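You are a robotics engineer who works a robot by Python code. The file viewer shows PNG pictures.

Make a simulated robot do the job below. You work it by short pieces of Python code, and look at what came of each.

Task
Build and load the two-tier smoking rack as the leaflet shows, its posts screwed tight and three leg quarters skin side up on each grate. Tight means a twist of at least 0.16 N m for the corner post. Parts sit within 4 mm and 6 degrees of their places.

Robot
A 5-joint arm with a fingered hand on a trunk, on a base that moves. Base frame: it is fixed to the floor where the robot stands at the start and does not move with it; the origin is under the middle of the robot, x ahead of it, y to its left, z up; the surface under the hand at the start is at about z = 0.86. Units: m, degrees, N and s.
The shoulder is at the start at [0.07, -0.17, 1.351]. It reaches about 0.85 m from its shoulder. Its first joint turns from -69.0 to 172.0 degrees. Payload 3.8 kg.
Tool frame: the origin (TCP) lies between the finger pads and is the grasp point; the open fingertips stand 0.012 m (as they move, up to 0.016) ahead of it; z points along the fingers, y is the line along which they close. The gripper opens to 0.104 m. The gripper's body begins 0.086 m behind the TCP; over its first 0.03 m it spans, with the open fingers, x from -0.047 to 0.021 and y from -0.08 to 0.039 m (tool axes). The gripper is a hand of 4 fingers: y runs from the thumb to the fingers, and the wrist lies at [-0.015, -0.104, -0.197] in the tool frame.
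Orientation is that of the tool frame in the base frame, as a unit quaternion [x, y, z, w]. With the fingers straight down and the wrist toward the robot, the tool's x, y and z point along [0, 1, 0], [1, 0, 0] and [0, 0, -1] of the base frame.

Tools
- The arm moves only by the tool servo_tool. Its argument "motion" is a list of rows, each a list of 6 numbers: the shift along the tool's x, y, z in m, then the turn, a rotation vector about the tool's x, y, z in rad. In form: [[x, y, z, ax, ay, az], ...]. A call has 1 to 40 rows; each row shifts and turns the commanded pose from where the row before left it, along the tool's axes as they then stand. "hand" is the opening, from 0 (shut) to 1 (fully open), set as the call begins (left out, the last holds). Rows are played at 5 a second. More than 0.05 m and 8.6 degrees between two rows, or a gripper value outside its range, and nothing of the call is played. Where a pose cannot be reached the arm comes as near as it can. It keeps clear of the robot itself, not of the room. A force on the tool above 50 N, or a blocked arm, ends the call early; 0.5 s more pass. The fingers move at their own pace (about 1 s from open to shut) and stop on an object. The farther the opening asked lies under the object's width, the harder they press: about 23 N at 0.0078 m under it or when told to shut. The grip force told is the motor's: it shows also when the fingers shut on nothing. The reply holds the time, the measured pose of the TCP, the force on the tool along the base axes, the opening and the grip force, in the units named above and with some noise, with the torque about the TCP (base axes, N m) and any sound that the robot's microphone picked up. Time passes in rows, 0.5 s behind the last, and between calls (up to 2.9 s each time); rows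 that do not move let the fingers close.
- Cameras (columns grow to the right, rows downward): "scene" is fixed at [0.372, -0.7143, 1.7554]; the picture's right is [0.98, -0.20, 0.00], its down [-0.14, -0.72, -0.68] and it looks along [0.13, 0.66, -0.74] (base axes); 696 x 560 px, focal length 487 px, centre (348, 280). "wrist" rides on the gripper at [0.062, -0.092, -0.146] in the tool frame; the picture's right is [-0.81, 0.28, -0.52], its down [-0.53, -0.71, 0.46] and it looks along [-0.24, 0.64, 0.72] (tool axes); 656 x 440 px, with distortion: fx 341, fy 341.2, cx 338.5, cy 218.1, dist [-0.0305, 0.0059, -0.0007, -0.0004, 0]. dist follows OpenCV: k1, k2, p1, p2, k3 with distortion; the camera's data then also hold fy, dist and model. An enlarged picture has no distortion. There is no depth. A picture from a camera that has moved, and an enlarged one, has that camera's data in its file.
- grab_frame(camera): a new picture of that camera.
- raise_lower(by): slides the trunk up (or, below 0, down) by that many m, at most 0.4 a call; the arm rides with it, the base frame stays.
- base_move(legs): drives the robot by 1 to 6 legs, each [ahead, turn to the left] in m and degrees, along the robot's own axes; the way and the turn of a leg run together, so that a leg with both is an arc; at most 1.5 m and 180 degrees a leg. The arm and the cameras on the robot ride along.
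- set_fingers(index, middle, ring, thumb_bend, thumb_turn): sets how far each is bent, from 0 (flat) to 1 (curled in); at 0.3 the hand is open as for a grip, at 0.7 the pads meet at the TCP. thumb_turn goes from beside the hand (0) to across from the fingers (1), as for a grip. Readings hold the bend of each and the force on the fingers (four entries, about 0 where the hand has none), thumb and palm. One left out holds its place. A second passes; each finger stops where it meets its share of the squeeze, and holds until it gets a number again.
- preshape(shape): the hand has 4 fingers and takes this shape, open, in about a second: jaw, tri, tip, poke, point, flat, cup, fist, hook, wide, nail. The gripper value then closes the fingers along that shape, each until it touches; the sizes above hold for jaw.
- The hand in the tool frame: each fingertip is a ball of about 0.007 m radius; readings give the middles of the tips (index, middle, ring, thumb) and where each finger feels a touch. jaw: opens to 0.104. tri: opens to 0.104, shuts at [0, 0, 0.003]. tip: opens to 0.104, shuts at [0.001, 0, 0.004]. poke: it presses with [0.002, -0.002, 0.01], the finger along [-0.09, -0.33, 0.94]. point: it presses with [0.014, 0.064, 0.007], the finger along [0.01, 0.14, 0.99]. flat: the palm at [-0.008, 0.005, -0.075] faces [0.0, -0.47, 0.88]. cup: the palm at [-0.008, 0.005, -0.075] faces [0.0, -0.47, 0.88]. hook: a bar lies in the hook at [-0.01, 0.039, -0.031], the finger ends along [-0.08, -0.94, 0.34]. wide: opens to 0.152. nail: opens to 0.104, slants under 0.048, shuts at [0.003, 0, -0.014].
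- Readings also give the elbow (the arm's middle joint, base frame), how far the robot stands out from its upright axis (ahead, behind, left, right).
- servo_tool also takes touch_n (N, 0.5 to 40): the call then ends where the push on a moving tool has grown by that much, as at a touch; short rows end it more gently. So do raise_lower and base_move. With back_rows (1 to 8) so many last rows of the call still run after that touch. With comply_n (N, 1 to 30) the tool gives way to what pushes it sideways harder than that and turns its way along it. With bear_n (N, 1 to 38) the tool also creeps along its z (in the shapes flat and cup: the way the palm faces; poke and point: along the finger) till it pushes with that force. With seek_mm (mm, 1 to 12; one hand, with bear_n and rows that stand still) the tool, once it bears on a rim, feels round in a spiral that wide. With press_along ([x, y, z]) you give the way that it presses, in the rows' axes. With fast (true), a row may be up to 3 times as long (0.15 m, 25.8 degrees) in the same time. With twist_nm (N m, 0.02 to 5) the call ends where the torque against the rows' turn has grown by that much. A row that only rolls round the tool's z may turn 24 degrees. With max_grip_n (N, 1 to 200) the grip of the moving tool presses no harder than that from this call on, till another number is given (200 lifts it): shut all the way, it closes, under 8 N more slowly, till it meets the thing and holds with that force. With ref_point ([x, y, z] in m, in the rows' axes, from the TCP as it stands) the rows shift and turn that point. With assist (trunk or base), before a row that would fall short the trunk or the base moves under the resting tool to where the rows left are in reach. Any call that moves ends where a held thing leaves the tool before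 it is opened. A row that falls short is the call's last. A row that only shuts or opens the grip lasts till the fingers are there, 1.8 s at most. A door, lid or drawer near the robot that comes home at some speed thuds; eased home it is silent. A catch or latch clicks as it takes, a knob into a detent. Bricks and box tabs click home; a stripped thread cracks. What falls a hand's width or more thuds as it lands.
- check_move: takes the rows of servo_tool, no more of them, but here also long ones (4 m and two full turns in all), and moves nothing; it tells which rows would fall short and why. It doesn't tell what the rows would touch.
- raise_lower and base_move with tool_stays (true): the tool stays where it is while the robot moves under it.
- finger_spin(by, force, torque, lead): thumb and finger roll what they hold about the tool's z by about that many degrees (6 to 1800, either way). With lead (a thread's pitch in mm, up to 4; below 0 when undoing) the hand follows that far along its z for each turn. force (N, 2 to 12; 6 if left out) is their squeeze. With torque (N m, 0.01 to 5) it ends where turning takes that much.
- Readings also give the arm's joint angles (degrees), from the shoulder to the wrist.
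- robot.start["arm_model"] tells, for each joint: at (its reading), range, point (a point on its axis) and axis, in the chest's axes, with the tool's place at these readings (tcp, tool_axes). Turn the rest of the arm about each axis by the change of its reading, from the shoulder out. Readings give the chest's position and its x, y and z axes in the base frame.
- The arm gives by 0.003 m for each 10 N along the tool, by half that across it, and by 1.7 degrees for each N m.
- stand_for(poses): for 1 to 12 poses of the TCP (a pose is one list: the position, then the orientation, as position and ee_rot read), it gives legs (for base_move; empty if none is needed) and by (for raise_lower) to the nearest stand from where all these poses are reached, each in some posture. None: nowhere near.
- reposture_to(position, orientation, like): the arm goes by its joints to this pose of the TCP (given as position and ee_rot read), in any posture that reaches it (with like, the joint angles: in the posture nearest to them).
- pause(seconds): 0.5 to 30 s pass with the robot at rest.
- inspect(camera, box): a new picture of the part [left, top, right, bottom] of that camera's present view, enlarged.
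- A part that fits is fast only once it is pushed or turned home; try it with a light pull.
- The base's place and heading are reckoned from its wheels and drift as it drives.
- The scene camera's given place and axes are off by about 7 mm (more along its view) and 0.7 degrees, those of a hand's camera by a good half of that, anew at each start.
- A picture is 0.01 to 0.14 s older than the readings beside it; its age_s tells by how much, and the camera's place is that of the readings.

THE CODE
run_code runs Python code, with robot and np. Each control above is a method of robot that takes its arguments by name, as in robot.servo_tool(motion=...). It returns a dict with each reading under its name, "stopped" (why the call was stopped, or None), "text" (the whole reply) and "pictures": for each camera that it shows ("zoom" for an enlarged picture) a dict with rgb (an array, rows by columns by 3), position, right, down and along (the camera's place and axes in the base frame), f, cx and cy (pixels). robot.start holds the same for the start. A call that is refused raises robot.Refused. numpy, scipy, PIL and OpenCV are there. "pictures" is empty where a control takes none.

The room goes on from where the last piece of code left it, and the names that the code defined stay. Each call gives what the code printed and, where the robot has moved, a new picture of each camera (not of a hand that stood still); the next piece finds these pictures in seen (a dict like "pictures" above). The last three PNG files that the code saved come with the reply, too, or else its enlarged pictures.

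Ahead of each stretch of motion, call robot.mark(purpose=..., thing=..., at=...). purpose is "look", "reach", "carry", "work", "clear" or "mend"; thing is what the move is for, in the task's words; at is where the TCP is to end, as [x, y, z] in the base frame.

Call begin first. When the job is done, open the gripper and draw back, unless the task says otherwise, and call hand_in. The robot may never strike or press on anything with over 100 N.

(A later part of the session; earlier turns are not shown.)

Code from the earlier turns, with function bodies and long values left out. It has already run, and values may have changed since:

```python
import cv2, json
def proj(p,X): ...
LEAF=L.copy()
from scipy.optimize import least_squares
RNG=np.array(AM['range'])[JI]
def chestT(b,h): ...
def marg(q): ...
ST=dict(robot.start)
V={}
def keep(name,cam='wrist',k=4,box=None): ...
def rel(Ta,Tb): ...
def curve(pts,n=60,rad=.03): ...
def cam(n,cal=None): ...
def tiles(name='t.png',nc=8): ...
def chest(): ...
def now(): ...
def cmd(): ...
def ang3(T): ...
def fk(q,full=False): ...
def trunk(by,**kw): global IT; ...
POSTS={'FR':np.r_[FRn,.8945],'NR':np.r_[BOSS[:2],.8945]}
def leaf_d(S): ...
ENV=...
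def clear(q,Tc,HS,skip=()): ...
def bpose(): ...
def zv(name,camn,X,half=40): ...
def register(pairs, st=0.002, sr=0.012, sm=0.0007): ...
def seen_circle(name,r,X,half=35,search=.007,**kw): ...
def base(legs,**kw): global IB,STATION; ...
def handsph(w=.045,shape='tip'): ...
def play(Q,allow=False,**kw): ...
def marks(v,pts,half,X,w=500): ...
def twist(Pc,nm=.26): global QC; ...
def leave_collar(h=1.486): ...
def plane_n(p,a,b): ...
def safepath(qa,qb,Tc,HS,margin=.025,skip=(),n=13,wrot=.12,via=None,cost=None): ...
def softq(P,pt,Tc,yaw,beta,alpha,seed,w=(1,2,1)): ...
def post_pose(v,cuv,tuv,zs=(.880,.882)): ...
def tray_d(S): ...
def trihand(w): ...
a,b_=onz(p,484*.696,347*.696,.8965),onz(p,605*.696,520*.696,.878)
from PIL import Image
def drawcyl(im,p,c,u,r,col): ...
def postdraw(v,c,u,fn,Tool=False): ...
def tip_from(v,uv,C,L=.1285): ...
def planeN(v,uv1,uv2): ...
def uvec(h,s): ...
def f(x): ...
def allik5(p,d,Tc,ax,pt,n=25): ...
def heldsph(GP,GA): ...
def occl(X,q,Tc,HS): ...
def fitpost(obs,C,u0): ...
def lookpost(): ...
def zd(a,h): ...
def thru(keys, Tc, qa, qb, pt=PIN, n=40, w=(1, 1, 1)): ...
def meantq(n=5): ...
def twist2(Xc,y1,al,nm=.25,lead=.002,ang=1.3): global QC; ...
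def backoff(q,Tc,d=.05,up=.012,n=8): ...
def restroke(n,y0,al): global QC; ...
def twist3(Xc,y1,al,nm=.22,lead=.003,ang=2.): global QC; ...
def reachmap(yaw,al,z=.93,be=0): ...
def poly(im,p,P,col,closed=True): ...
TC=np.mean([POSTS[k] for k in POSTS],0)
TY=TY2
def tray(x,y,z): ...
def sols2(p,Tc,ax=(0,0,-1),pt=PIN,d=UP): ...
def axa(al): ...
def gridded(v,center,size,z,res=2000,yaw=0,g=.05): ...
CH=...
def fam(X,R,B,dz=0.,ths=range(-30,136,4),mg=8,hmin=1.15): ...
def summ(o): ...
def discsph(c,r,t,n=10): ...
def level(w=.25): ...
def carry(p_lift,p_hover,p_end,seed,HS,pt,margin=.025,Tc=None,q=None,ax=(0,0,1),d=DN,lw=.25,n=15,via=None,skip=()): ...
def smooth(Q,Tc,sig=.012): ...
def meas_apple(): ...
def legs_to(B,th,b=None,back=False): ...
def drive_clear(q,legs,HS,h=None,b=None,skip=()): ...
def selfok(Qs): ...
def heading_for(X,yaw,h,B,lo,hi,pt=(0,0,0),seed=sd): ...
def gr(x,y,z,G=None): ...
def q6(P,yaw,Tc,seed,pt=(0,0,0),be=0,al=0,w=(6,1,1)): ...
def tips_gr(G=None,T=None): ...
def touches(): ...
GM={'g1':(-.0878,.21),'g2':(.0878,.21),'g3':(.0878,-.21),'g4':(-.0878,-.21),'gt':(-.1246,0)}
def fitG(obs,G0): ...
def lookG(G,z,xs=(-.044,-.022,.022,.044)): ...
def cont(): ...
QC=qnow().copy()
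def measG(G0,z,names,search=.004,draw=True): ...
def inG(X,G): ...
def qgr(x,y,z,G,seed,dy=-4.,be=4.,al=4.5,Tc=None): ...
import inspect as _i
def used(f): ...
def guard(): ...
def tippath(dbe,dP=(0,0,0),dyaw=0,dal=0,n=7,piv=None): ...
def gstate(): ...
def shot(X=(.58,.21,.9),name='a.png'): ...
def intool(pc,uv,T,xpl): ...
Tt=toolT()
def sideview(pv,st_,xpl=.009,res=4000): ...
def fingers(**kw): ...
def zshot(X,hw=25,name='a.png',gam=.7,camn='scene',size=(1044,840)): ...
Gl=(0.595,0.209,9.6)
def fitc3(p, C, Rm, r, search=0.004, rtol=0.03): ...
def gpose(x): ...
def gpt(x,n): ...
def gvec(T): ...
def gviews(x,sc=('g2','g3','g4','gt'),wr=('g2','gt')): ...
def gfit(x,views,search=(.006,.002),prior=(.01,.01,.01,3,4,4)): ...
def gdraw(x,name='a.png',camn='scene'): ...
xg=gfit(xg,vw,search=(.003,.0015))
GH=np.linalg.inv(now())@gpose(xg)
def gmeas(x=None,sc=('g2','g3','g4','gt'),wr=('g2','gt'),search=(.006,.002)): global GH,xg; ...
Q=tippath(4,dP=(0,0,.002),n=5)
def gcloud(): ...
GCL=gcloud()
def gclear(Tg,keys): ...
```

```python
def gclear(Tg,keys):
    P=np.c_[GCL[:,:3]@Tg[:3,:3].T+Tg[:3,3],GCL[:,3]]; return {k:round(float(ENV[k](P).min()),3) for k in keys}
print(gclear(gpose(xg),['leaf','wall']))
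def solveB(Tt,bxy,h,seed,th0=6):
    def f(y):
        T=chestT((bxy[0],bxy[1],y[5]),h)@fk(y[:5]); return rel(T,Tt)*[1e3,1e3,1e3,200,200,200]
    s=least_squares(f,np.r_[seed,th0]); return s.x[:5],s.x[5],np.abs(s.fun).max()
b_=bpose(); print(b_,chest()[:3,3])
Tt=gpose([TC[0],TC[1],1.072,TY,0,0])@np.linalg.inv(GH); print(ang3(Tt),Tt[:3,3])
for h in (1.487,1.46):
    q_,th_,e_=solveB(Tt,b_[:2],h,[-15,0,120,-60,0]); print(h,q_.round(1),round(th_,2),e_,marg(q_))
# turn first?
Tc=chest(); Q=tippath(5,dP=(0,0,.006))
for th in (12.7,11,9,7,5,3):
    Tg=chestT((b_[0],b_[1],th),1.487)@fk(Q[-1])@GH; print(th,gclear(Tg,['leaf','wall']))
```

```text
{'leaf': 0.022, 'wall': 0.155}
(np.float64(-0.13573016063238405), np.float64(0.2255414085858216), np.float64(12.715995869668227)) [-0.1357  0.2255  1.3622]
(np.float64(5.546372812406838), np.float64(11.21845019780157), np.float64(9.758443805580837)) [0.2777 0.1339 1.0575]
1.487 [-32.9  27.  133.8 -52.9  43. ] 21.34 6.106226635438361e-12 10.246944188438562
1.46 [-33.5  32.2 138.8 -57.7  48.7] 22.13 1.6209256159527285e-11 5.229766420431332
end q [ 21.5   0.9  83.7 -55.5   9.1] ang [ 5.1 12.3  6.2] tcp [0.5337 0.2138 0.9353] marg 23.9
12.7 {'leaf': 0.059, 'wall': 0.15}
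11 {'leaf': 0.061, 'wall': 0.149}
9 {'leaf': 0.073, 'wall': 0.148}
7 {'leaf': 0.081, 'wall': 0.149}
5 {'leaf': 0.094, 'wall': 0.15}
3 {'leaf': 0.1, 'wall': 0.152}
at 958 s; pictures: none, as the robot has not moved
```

```python
def qgrate(xt,Tc,seed,GH_=None,w=(20,3,.3)):
    GH_=GH if GH_ is None else GH_
    def f(q):
        x=gvec(Tc@fk(q)@GH_); return np.r_[(x[:3]-xt[:3])*2e4,(x[3:]-np.array(xt[3:]))*w,10*np.maximum(0,RNG[:,0]+3-q),10*np.maximum(0,q-RNG[:,1]+3)]
    q=least_squares(f,np.array(seed,float),method='lm').x; return q,gvec(Tc@fk(q)@GH_)
xt=np.array([TC[0],TC[1],1.072,TY,0,0])
for th in (8,10,12.7,15,17,19,21):
    q_,x_=qgrate(xt,chestT((b_[0],b_[1],th),1.487),[-20,10,125,-60,20]); print(th,q_.round(1),x_.round(3),round(marg(q_),1))
```

```text
8 [-20.5  -0.7 130.4 -61.7   0.5] [ 0.336  0.122  1.072  6.825 -0.    -8.603] 13.6
10 [-21.7   2.7 131.2 -61.2   5.3] [ 0.336  0.122  1.072  6.825 -0.011 -8.089] 12.8
12.7 [-23.5   7.4 132.1 -60.4  12.3] [ 0.336  0.122  1.072  6.826 -0.025 -7.174] 11.9
15 [-25.4  11.8 132.7 -59.3  18.9] [ 0.336  0.122  1.072  6.826 -0.034 -6.115] 11.3
17 [-27.3  15.9 133.2 -58.1  25.2] [ 0.336  0.122  1.072  6.826 -0.039 -4.879] 10.8
19 [-29.6  20.5 133.6 -56.3  32.5] [ 0.336  0.122  1.072  6.827 -0.036 -3.172] 10.4
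21 [-32.4  25.9 133.8 -53.5  41.3] [ 0.336  0.122  1.072  6.827 -0.01  -0.588] 10.2
at 958 s; pictures: none, as the robot has not moved
```

```python
guard()
robot.mark(purpose='carry',thing='grate',at=[0.278,0.134,1.058])
r=trunk(.122); gstate()
c_=cont()
assert c_[1] is not None and c_[2] is not None and c_[2][2]<-6
r=base([[0,7.6]]); gstate()
gmeas(search=(.012,.005,.0015))
```

```text
t 960.4 stop None p [0.54, 0.2066, 1.0506] yaw 4.9 zax [ 0.115  0.105 -0.988] F [0.4, -0.5, -9.7] Tq [0.12, 0.44, 0.03] w 0.0573 g 20.2 q [23.7, 0.9, 0.0, 81.1, 0.0, -60.4, 8.9] chest [-0.1254, 0.2239, 1.4872]
   trunk ['touch: [[0.0064, 0.0365, -0.0027], [-0.0116, 0.0373, -0.0063], [-0.0293, 0.0367, -0.009], [-0.0007, -0.0345, -0.0163]]']
   ff [7.8, 6.7, 7.2, 0.0, 19.2, 0.0] bend [0.46, 0.51, 0.49, 0.44, 1.0] cont [[0.6, -1.8, -7.7], [-0.9, 7.6, -12.9], [-0.1, 2.0, -9.4], [-0.1, -0.7, -20.1]] F [0.04, 0.06, -9.25] Tq [0.12, 0.44, 0.03] ang [5.3 7.1 5.4]
t 962.0 stop None p [0.5354, 0.2957, 1.0516] yaw 12.4 zax [ 0.101  0.121 -0.988] F [-0.7, -0.6, -8.8] Tq [-0.02, 0.47, 0.01] w 0.0573 g 19.9 q [23.8, 0.9, 0.0, 81.3, 0.0, -60.5, 8.9] chest [-0.1258, 0.2242, 1.4872]
   base [-0.1336  0.2259 20.3562] ['touch: [[0.0076, 0.0365, -0.0028], [-0.0112, 0.0353, -0.0054], [-0.0287, 0.0364, -0.0086], [-0.0015, -0.034, -0.0174]]']
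   ff [8.1, 7.1, 6.7, 0.0, 19.5, 0.1] bend [0.46, 0.51, 0.49, 0.44, 1.0] cont [[1.8, -1.8, -7.8], [-0.5, 5.6, -12.0], [0.5, 1.7, -9.0], [-0.6, 0.1, -20.5]] F [0.04, 0.06, -9.25] Tq [-0.02, 0.47, 0.01] ang [12.9  7.2  5.5]
grate [ 0.5857  0.2976  1.0648 13.0088  4.4155 -3.9894] res mm [ 0.1 -0.1  0.2  0.  -0.2  0.   0.1 -0.  -0.1  0.1  0.   0. ]
   eyelets {'g1': [0.4521, 0.4818, 1.057], 'g2': [0.6227, 0.5212, 1.0435], 'g3': [0.7192, 0.1135, 1.0726], 'g4': [0.5487, 0.0741, 1.0862], 'gt': [0.4647, 0.2697, 1.0744]}
at 962 s; pictures: scene, wrist, t.png
```

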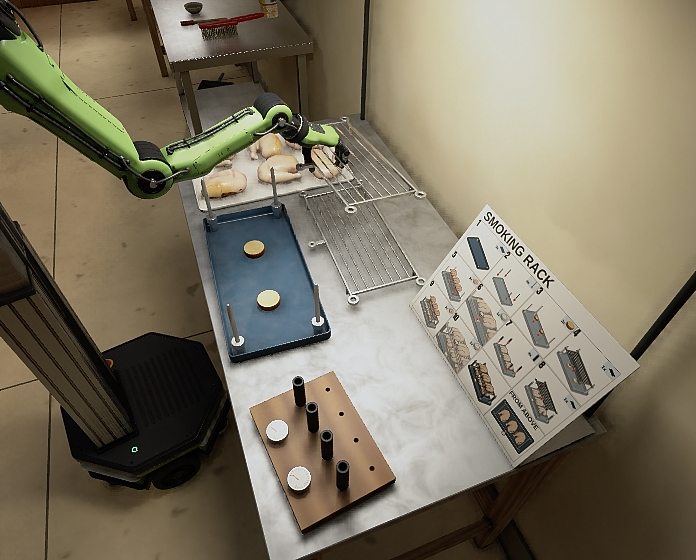

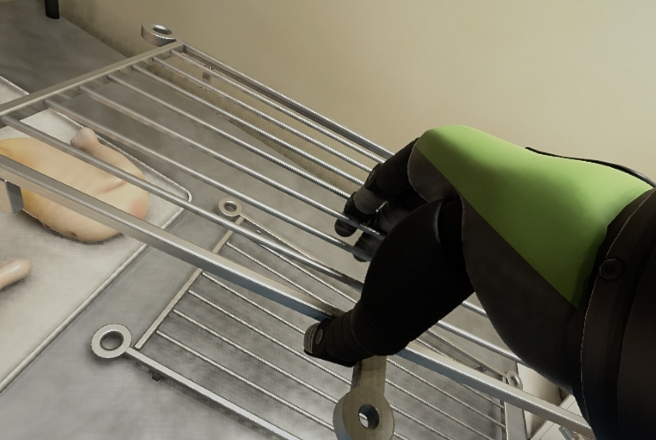

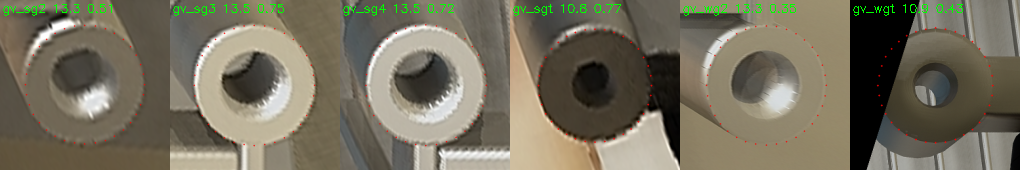

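```python
GL=measG(np.array(Gl),.8875,['g1','g3','g4','gt'],search=.005)
prs=[]
for n in('g1','g2'):
    X=gr(*GM[n],.8875,GL); c=seen_circle(n,.013,X,rtol=.03); prs.append((X,c)); print(n,((c-X)*1e3).round(1))
tiles()
keep('w19','wrist',4,box=[0,40,260,400])
Tc=chest()
xt=np.array([TC[0],TC[1],1.066,TY,0,0]); x0_=gvec(cmd()@GH); print(x0_,gvec(now()@GH))
def gpath(xs,Tc,n=25,rad=.03,seed=None,w=(20,3,.3)):
    P=curve([x[:3] for x in xs],n,rad); Q=[QC if seed is None else seed]; L=np.r_[0,np.cumsum(np.linalg.norm(np.diff(P,axis=0),axis=1))]; Lk=np.r_[0,np.cumsum([np.linalg.norm(a[:3]-b[:3]) for a,b in zip(xs[1:],xs[:-1])])]; Lk*=L[-1]/Lk[-1]
    for p,l in zip(P[1:],L[1:]):
        a=[np.interp(l,Lk,[x[j] for x in xs]) for j in(3,4,5)]; Q.append(qgrate(np.r_[p,a],Tc,Q[-1],w=w)[0])
    return np.array(Q)
xs_=[x0_,np.array([.53,.255,1.085,11.5,0,-3]),np.array([.40,.165,1.082,8,0,-1]),xt]
Q=gpath(xs_,Tc)
HSg=handsph(.065,'jaw')
for q in Q[::2]:
    Tg=Tc@fk(q)@GH; print(q.round(0),gvec(Tg).round(3),min(gclear(Tg,['pFR','pNR','pFL','pNL','leaf','wall']).items(),key=lambda a:a[1]),clear(q,Tc,HSg))
Tlow=Tc.copy(); Tlow[2,3]-=.15; print('seated',clear(Q[-1],Tlow,HSg),clear(Q[-1],Tlow,HSg,skip=('tray','table','ap1','ap2')))
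```

```text
fit [0.5966 0.2084 8.4178] [ 0.3 -0.7 -0.1  0.4 -0.1  0.2 -0.1  0.1]
g1 [ 1.2 -1.7  0. ]
g2 [ 2.1 -1.6  0. ]
[ 0.5878  0.2982  1.0627 12.8643  4.3382 -3.8361] [ 0.5857  0.2976  1.0648 13.0088  4.4155 -3.9894]
[ 24.   1.  80. -60.   9.] [ 0.588  0.298  1.063 12.864  4.338 -3.836] ('pFL', 0.086) (0.0852, 'pFL')
[ 19.   2.  88. -61.  10.] [ 0.568  0.283  1.07  12.393  2.84  -4.064] ('pFL', 0.067) (0.0807, 'pFL')
[ 15.   3.  95. -63.  10.] [ 0.548  0.268  1.078 11.922  1.342 -4.308] ('pFL', 0.051) (0.0823, 'pFL')
[ 10.   4. 102. -63.  11.] [ 0.527  0.253  1.083 11.44  -0.003 -4.534] ('pFL', 0.039) (0.0858, 'pFL')
[  6.   5. 107. -65.  12.] [ 0.506  0.238  1.084 10.864 -0.006 -4.862] ('pFL', 0.033) (0.0941, 'pFL')
[  2.   6. 112. -65.  13.] [ 0.485  0.224  1.084 10.287 -0.008 -5.143] ('pFL', 0.03) (0.1068, 'pFL')
[ -2.   7. 116. -66.  15.] [ 0.463  0.209  1.083  9.71  -0.012 -5.39 ] ('pFL', 0.037) (0.1205, 'pFL')
[ -6.   9. 120. -66.  17.] [ 0.442  0.194  1.083  9.133 -0.016 -5.563] ('pFL', 0.041) (0.1279, 'pFL')
[-11.  11. 124. -65.  19.] [ 0.421  0.179  1.082  8.556 -0.022 -5.602] ('pFL', 0.032) (0.1393, 'pFL')
[-15.  13. 127. -64.  22.] [ 0.399  0.165  1.08   7.986 -0.027 -5.355] ('pFL', 0.025) (0.1534, 'pFL')
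[-20.  16. 130. -61.  26.] [ 0.378  0.15   1.076  7.599 -0.033 -4.829] ('pFL', 0.019) (0.162, 'pNL')
[-26.  19. 131. -58.  31.] [ 0.357  0.136  1.071  7.213 -0.033 -3.547] ('pNL', 0.016) (0.1515, 'tray')
[-32.  24. 132. -52.  38.] [ 0.336  0.122  1.066  6.827 -0.014 -0.952] ('pFL', 0.014) (0.1436, 'tray')
seated (0.0052, 'tray') (0.1412, 'pNL')
at 962 s; pictures: t.png
```

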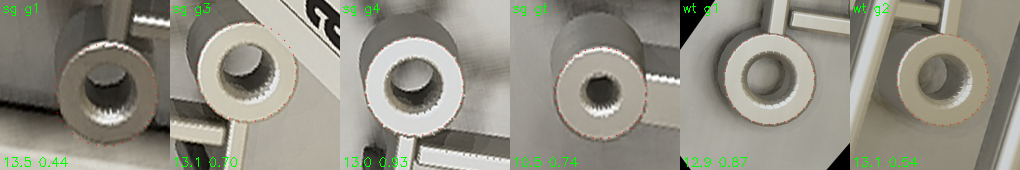

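```python
guard()
Tg_=now()@GH; register(prs); Tc=chest()
x0_=gvec(cmd()@GH); xt=np.array([TC[0],TC[1],1.062,TY,0,0])
xs_=[x0_,np.array([.53,.255,1.087,11.5,0,-3]),np.array([.40,.165,1.087,8,0,-1]),np.array([.345,.128,1.078,7,0,0]),xt]
Q=gpath(xs_,Tc,n=31,rad=.02)
print(min(min(gclear(Tc@fk(q)@GH,['pFR','pNR','pFL','pNL']).values()) for q in Q))
robot.mark(purpose='carry',thing='grate',at=(Tc@fk(Q[-1]))[:3,3].tolist())
r=play(Q,step=.018,ang=4,hold=2,free=False); gstate()
gmeas(sc=('g1','g2','g3','g4'),search=(.012,.005,.0015))
```

```text
registered [-1.17  0.2   0.12] res [array([-0.3, -0.3]), array([0.5, 0.3])] base [-0.1348  0.2261 20.4742]
0.011
t 967.4 stop None p [0.2848, 0.1294, 1.0454] yaw 5.7 zax [ 0.181  0.171 -0.969] F [-0.9, -0.5, -9.0] Tq [0.15, 0.47, 0.0] w 0.0571 g 21.3 q [-32.1, 23.6, 0.0, 131.7, 0.0, -51.2, 37.8] chest [-0.1265, 0.2231, 1.4866]
   rows 21 now [0.2766 0.1338 1.0459] err [-0.3  3.1 -0.5 -2.2  0.6  4. ] ['mean force: [0.05, 0.02, -9.08]', 'touch: [[0.0072, 0.0355, -0.0031], [-0.0107, 0.0357, -0.0046], [-0.0286, 0.0352, -0.0083], [-0.0007, -0.0335, -0.016]]']
   ff [7.6, 7.3, 7.0, 0.1, 19.9, 0.0] bend [0.46, 0.51, 0.49, 0.44, 1.0] cont [[1.4, -2.8, -8.1], [0.0, 6.0, -11.2], [0.6, 0.5, -8.7], [0.2, 0.6, -19.1]] F [0.05, 0.02, -9.08] Tq [0.15, 0.47, 0.0] ang [ 6.4 11.6  8.7]
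grate [0.3345 0.1224 1.0594 6.4883 0.8001 1.3216] res mm [-0.4  0.1 -0.8  0.2 -0.2  0.   0.1 -0.1  0.9 -0.  -0.3 -2. ]
   eyelets {'g1': [0.2236, 0.3211, 1.0655], 'g2': [0.3981, 0.3409, 1.0631], 'g3': [0.4454, -0.0763, 1.0534], 'g4': [0.271, -0.0961, 1.0558], 'gt': [0.2107, 0.1083, 1.0612]}
at 967 s; pictures: scene, wrist, t.png
```

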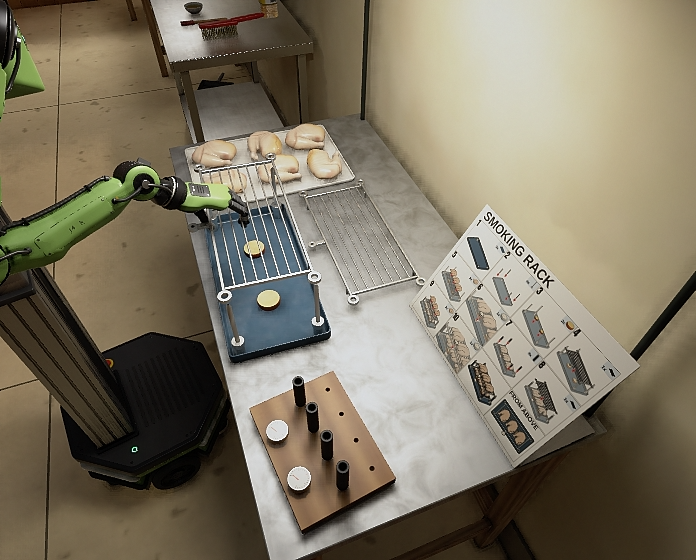

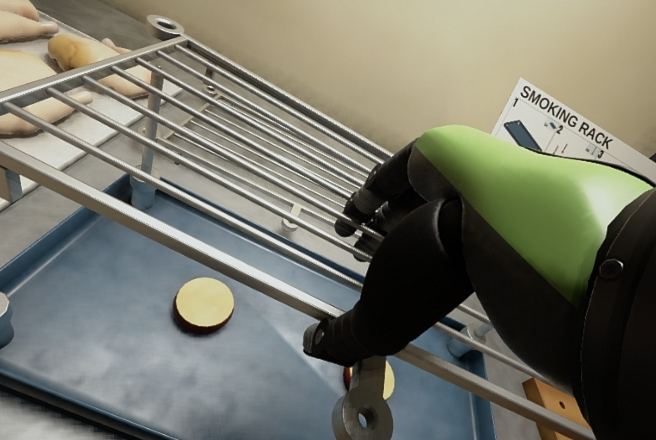

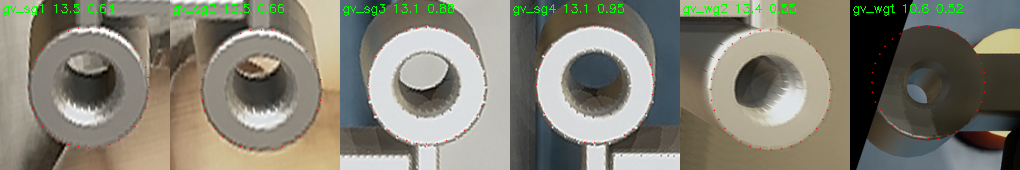

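```python
PN={'g1':'NL','g2':'FL','g3':'FR','g4':'NR'}
def postcheck(x,ztip=1.029,name='a.png'):
    ims=[]
    for n,camn in [('g1','scene'),('g2','scene'),('g4','scene'),('g3','scene'),('g2','wrist')]:
        E=gpt(x,n); Pt=np.r_[POSTS[PN[n]][:2],ztip]; p=zv('pc',camn,(E+Pt)/2,45); p=cam('pc'); k=3 if camn=='scene' else 1.2
        uv=proj(p,(E+Pt)/2)[0]; M=np.array([[k,0,210-k*uv[0]],[0,k,210-k*uv[1]]]); im=cv2.warpAffine(np.clip((p['rgb']/255.)**.8*255,0,255).astype(np.uint8),M,(420,420),flags=cv2.INTER_CUBIC)
        def ln(A,B,c): u=proj(p,np.array([A,B]))@M[:,:2].T+M[:,2]; cv2.line(im,*[tuple(int(round(v*16)) for v in w) for w in u],c,1,cv2.LINE_AA,4)
        ln(E,np.r_[E[:2],ztip-.02],(255,0,0)); ln(Pt-[.004,0,0],Pt+[.004,0,0],(0,255,0)); ln(Pt-[0,.004,0],Pt+[0,.004,0],(0,255,0)); ims.append(im)
    ims.append(np.zeros_like(ims[0])); Image.fromarray(np.vstack([np.hstack(ims[:3]),np.hstack(ims[3:])])).save(name)
postcheck(xg)
```

```text
at 967 s; pictures: a.png
```

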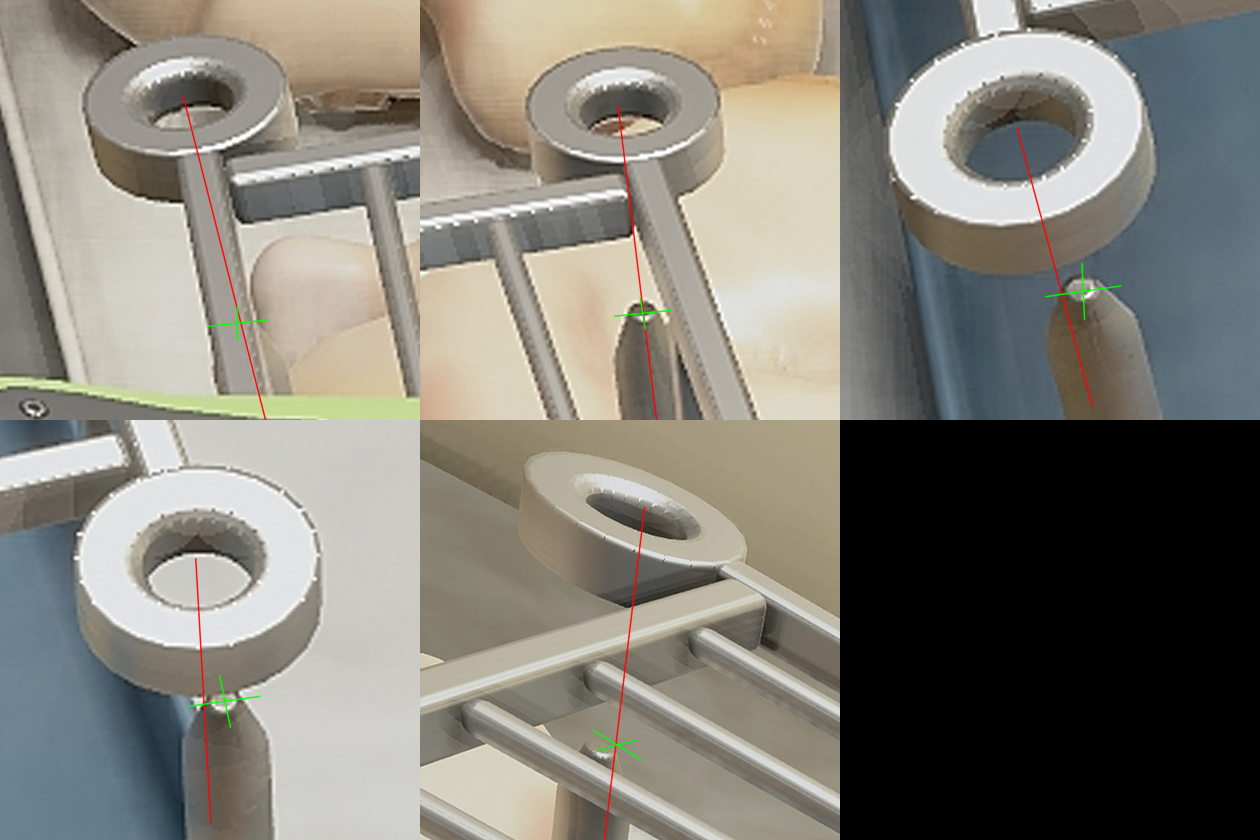

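```python
guard()
robot.mark(purpose='carry',thing='grate',at=[0.277,0.134,0.905])
r=trunk(-.055,touch_n=4); gstate(); print(r['stopped'])
gmeas(sc=('g1','g2','g3','g4'),search=(.008,.003,.0015)); postcheck(xg)
```

```text
t 971.4 stop None p [0.2846, 0.1279, 0.9908] yaw 5.7 zax [ 0.18   0.172 -0.969] F [3.3, 0.9, -8.2] Tq [0.08, 0.47, 0.1] w 0.0566 g 21.2 q [-32.1, 23.6, 0.0, 132.0, 0.0, -51.6, 37.8] chest [-0.1266, 0.2236, 1.4302]
   trunk ['touch: [[0.0072, 0.0358, -0.003], [-0.0109, 0.036, -0.0051], [-0.0285, 0.0361, -0.0067], [-0.0008, -0.034, -0.0153]]']
   ff [8.1, 8.3, 7.0, 0.0, 19.3, 0.0] bend [0.46, 0.51, 0.48, 0.44, 1.0] cont [[1.4, -2.5, -8.0], [-0.1, 4.3, -12.4], [0.7, 1.4, -7.1], [-0.4, -0.3, -19.4]] F [0.05, 0.02, -9.08] Tq [0.08, 0.47, 0.1] ang [ 6.3 11.5  8.6]
None
grate [ 0.3341  0.1224  1.0048  6.7313  1.2896 -0.2949] res mm [ 0.5  0.5 -0.1  0.3 -0.4  0.1 -0.2  0.3 -0.7 -0.5  0.6 -1.9]
   eyelets {'g1': [0.2223, 0.3207, 1.0057], 'g2': [0.3967, 0.3413, 1.0018], 'g3': [0.4459, -0.0758, 1.0039], 'g4': [0.2716, -0.0964, 1.0079], 'gt': [0.2104, 0.1078, 1.0076]}
at 971 s; pictures: scene, wrist, t.png, a.png
```

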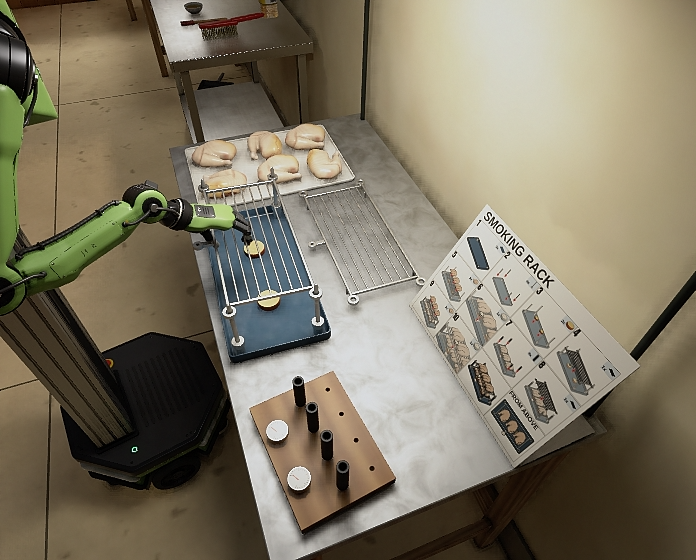

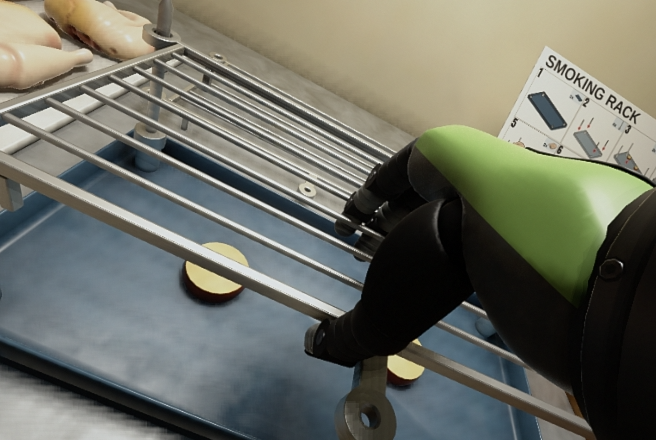

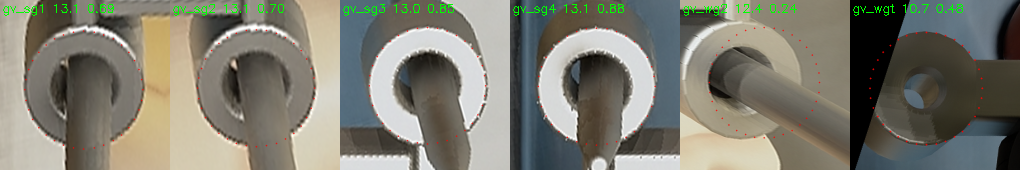

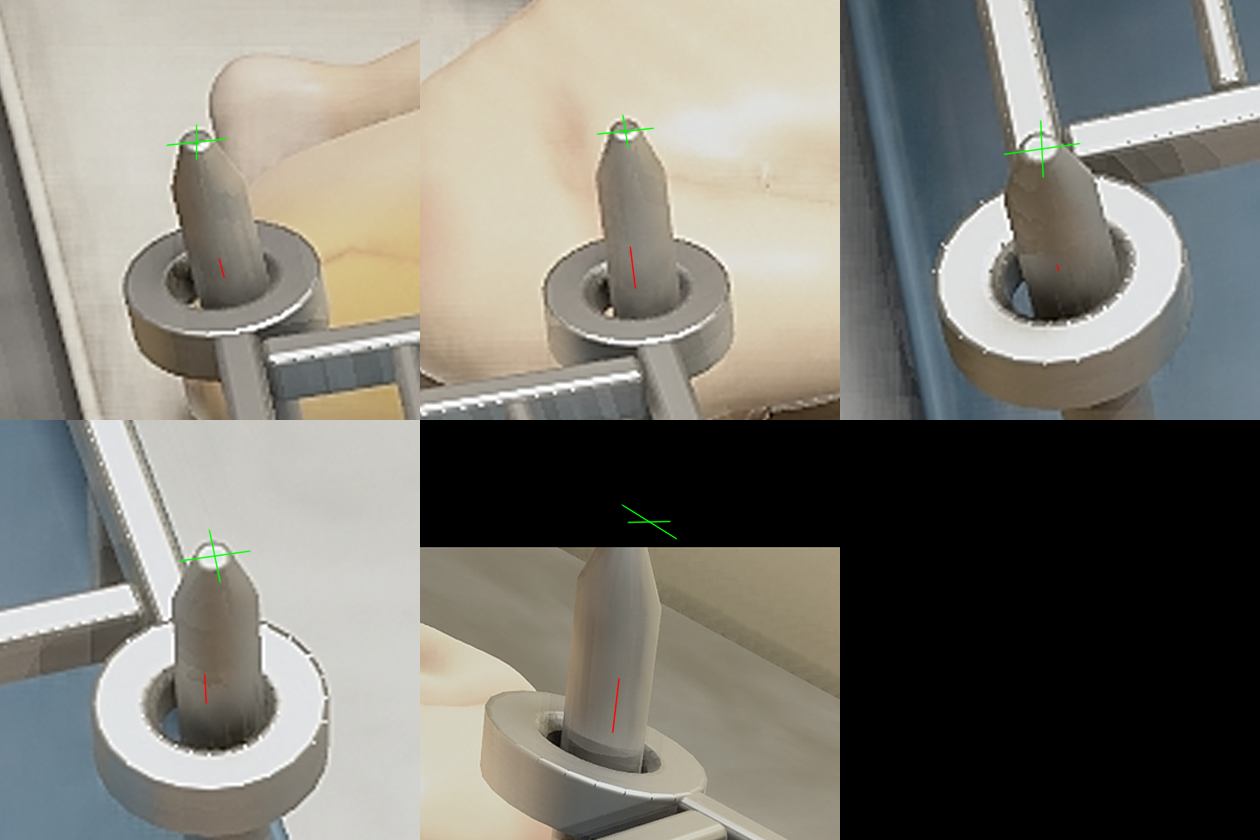

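```python
guard()
r=trunk(-.091,touch_n=6); gstate(); print(r['stopped'],r['force'])
gmeas(sc=('g1','g2','g3','g4'),wr=('gt',),search=(.006,.003,.0015)); shot((.33,.12,.92))
print((now()@np.c_[np.array(ST['fingertips']),np.ones(4)].T).T[:,:3], [inG((now()@np.r_[t,1])[:3],(TC[0],TC[1],TY)).round(4) for t in ST['fingertips']])
```

```text
t 977.6 stop None p [0.2862, 0.1282, 0.9018] yaw 5.8 zax [ 0.188  0.173 -0.967] F [-1.7, 0.3, -6.8] Tq [0.07, 0.08, 0.0] w 0.0566 g 18.8 q [-31.8, 23.7, 0.0, 131.4, 0.0, -50.9, 37.8] chest [-0.1283, 0.2236, 1.343]
   trunk ['touch: [[0.0074, 0.0363, -0.0028], [-0.0116, 0.0364, -0.0051], [-0.0289, 0.036, -0.0085], [-0.0014, -0.0348, -0.0159]]']
   ff [6.8, 6.0, 5.3, 0.0, 20.4, 0.0] bend [0.46, 0.51, 0.48, 0.43, 1.0] cont [[1.6, -2.0, -7.8], [0.0, 6.4, -11.7], [0.3, 1.3, -8.9], [-1.0, -1.1, -20.0]] F [0.05, 0.02, -9.08] Tq [0.07, 0.08, 0.0] ang [ 6.4 11.9  8.7]
None [-1.7, 0.3, -6.8]
grate [0.3361 0.1217 0.9164 6.7656 0.3341 0.0195] res mm [-0.   0.2 -0.2 -0.  -0.3 -0.  -0.   0.2  0.1 -1.5]
   eyelets {'g1': [0.2242, 0.3199, 0.917], 'g2': [0.3985, 0.3406, 0.916], 'g3': [0.448, -0.0765, 0.9158], 'g4': [0.2737, -0.0972, 0.9169], 'gt': [0.2124, 0.107, 0.9172]}
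[[0.316  0.145  0.9061]
 [0.3107 0.1273 0.9002]
 [0.3166 0.1095 0.9046]
 [0.2467 0.1309 0.8912]] [array([-0.0167,  0.0252,  0.9061]), array([-0.0241,  0.0082,  0.9002]), array([-0.0203, -0.0101,  0.9046]), array([-0.0872,  0.0194,  0.8912])]
at 978 s; pictures: scene, wrist, t.png, a.png
```

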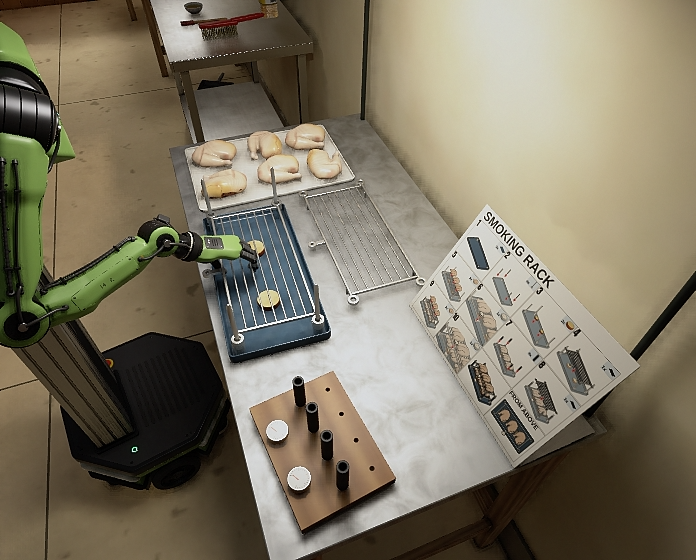

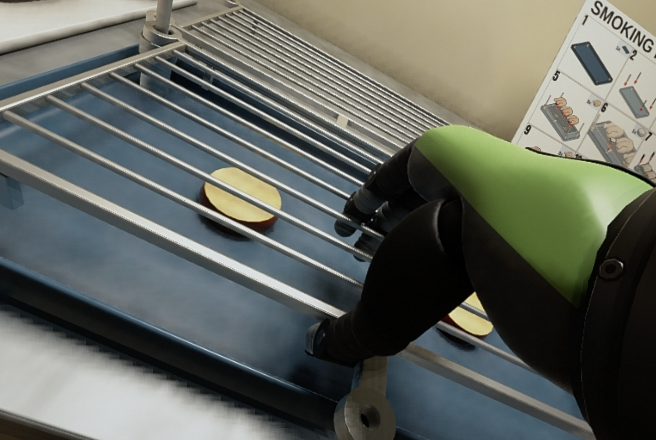

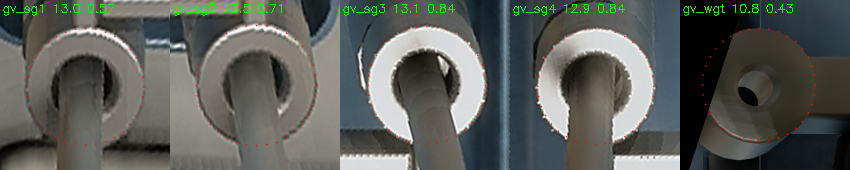

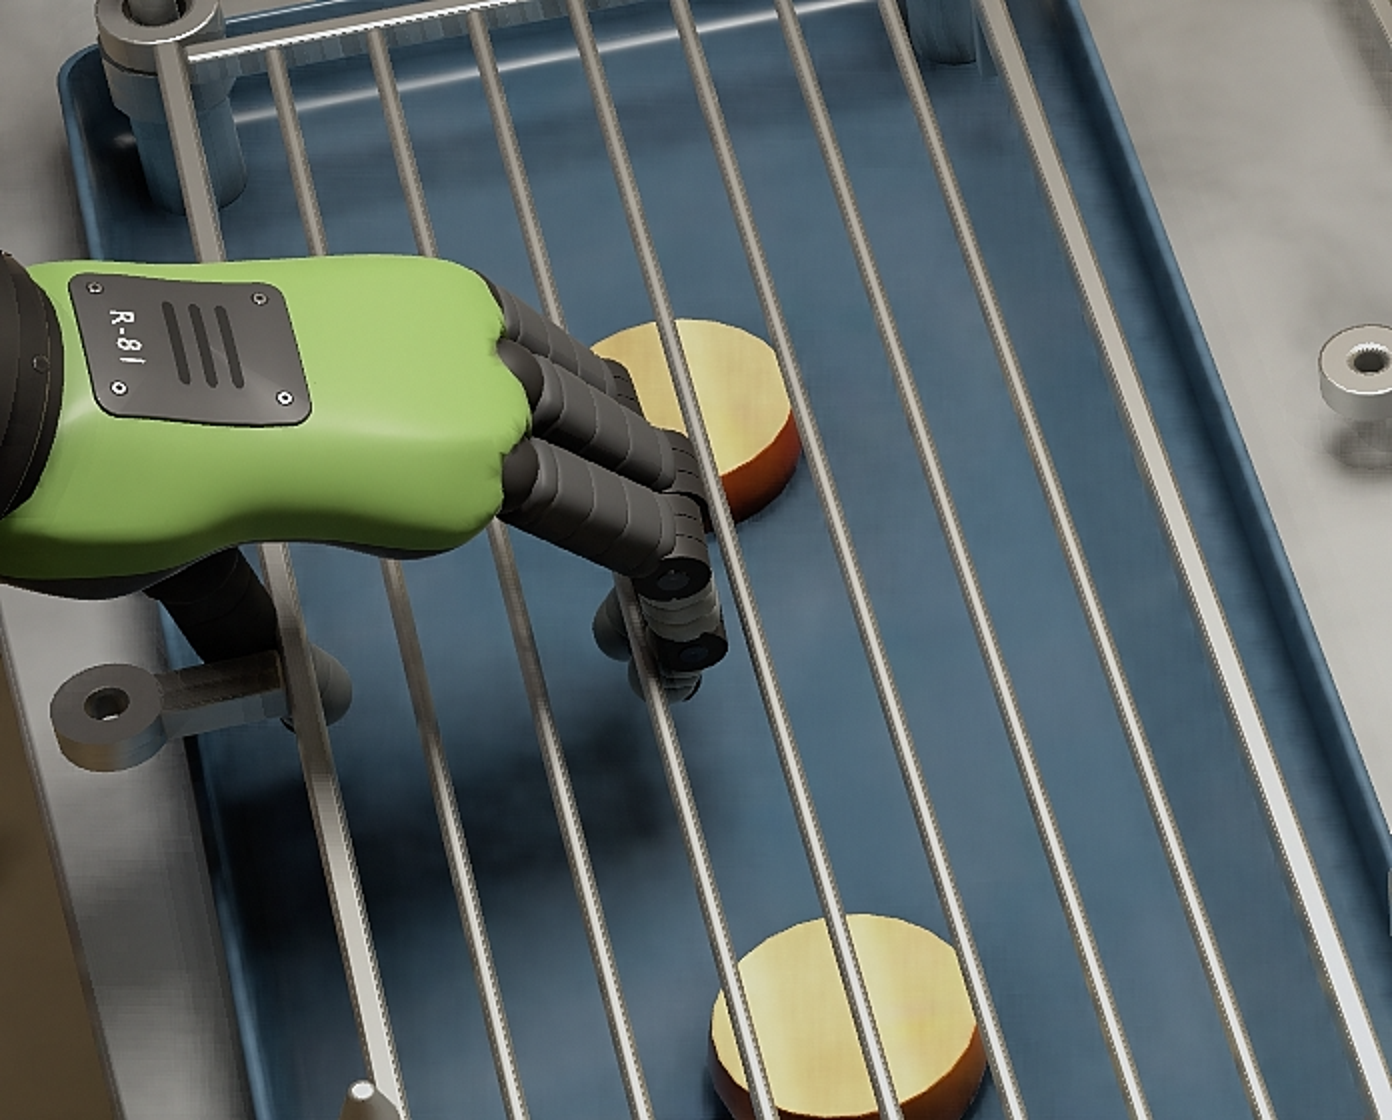

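```python
guard()
GHsave=GH.copy()
def tipsT(G=None):
    G=(TC[0],TC[1],TY) if G is None else G
    return [inG((now()@np.r_[t,1])[:3],G).round(4).tolist() for t in ST['fingertips']]
PR=np.zeros(3); ex=np.array([np.cos(np.radians(TY)),np.sin(np.radians(TY)),0]); ey=np.array([-ex[1],ex[0],0])
print(cmd()[:3,3],now()[:3,3])
Q=tippath(0,dP=-.003*ex+[0,0,-.0005],n=3)
robot.mark(purpose='clear',thing='grate',at=(chest()@fk(Q[-1]))[:3,3].tolist())
r=play(Q,step=.002,hold=2,free=False,hand=.475)
gstate(); print(tipsT()); shot((.33,.12,.92))
```

```text
[0.2784 0.1331 0.903 ] [0.2787 0.1343 0.9022]
end q [-32.4  24.2 131.8 -51.1  38.7] ang [ 6.1 11.5  8.9] tcp [0.2754 0.1327 0.9025] marg 12.2
t 979.1 stop None p [0.2858, 0.1279, 0.9022] yaw 5.9 zax [ 0.19   0.166 -0.968] F [-1.4, -1.2, 0.4] Tq [0.03, -0.12, -0.04] w 0.0717 g 4.9 q [-31.7, 23.7, 0.0, 131.4, 0.0, -51.2, 37.5] chest [-0.1277, 0.2247, 1.3429]
   rows 5 now [0.2788 0.1339 0.902 ] err [-0.7 -3.3 -1.3  3.7  8.4  8.4] ['mean force: [-3.81, 0.07, -0.18]', 'touch: [-, [-0.0118, 0.0557, -0.0038], [-0.0286, 0.0351, -0.0055], -]']
   ff [0.1, 9.4, 0.8, 0.0, 0.0, 0.0] bend [0.41, 0.48, 0.46, 0.41, 0.99] cont [None, [-1.2, 19.5, -7.4], [-0.7, -3.0, -4.9], None] F [-3.81, 0.07, -0.18] Tq [0.03, -0.12, -0.04] ang [ 6.6 11.8  8.3]
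[[-0.0111, 0.0245, 0.9082], [-0.0186, 0.0085, 0.9044], [-0.0171, -0.0092, 0.9064], [-0.0954, 0.0198, 0.8896]]
at 979 s; pictures: scene, wrist, a.png
```

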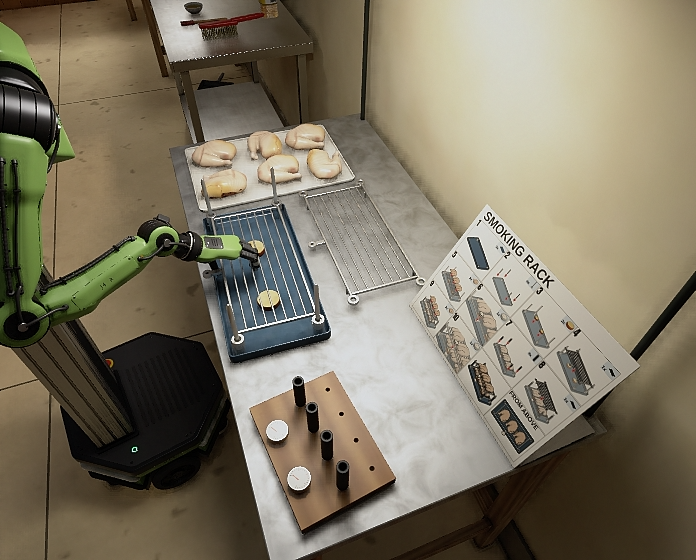

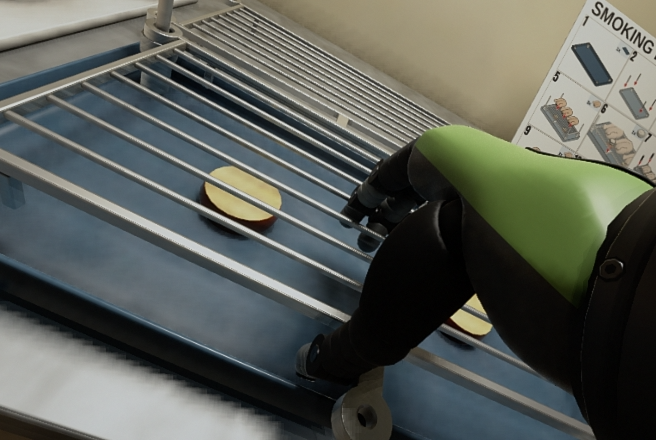

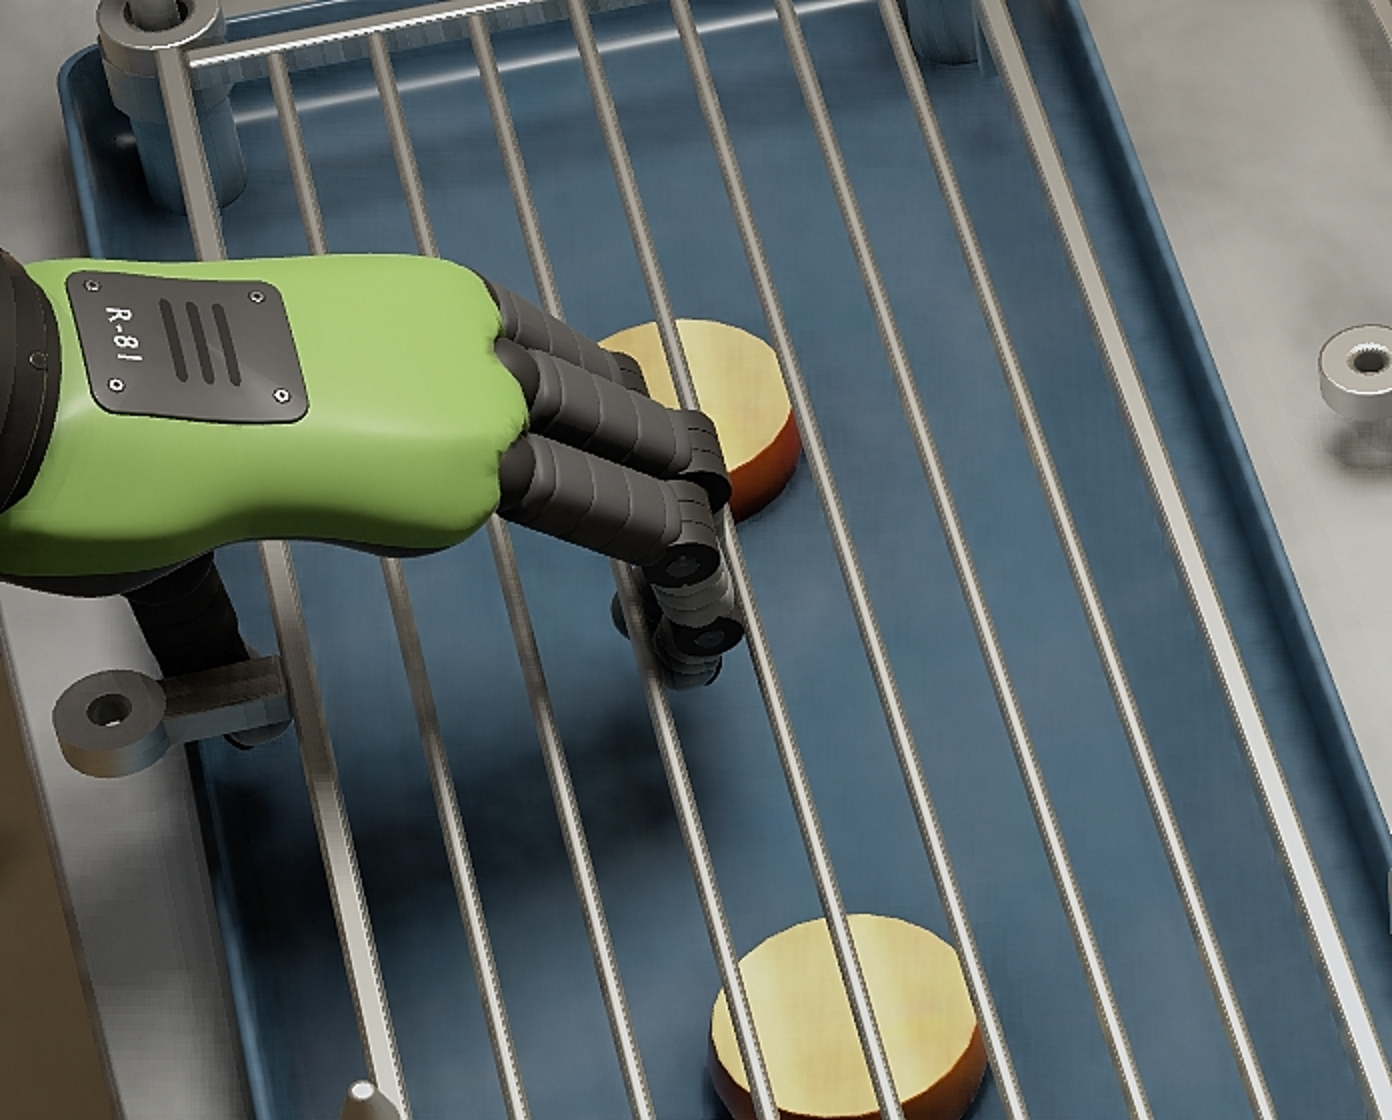

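```python
print(LEAF.shape)
Image.fromarray(np.clip(LEAF[1200:1540,1480:1960],0,255).astype(np.uint8)).resize((1440,1020),Image.BICUBIC).save('a.png')
keep('s3','scene',6,box=[170,105,380,225])
print(V['s3']['rgb'].shape)
Image.fromarray(np.clip(V['s3']['rgb'],0,255).astype(np.uint8)).save('b.png')
Image.fromarray(np.clip(LEAF,0,255).astype(np.uint8)).resize((1400,int(1400*LEAF.shape[0]/LEAF.shape[1])),Image.LANCZOS).save('c.png')
print(CH)
```

```text
(1600, 2000, 3)
(720, 1260, 3)
{'c1': (0.232, 0.645, 190), 'c2': (0.39, 0.675, 95), 'c3': (0.528, 0.685, 190), 'c4': (0.258, 0.49, 0), 'c5': (0.422, 0.523, 190), 'c6': (0.56, 0.532, -85)}
at 979 s; pictures: a.png, b.png, c.png
```

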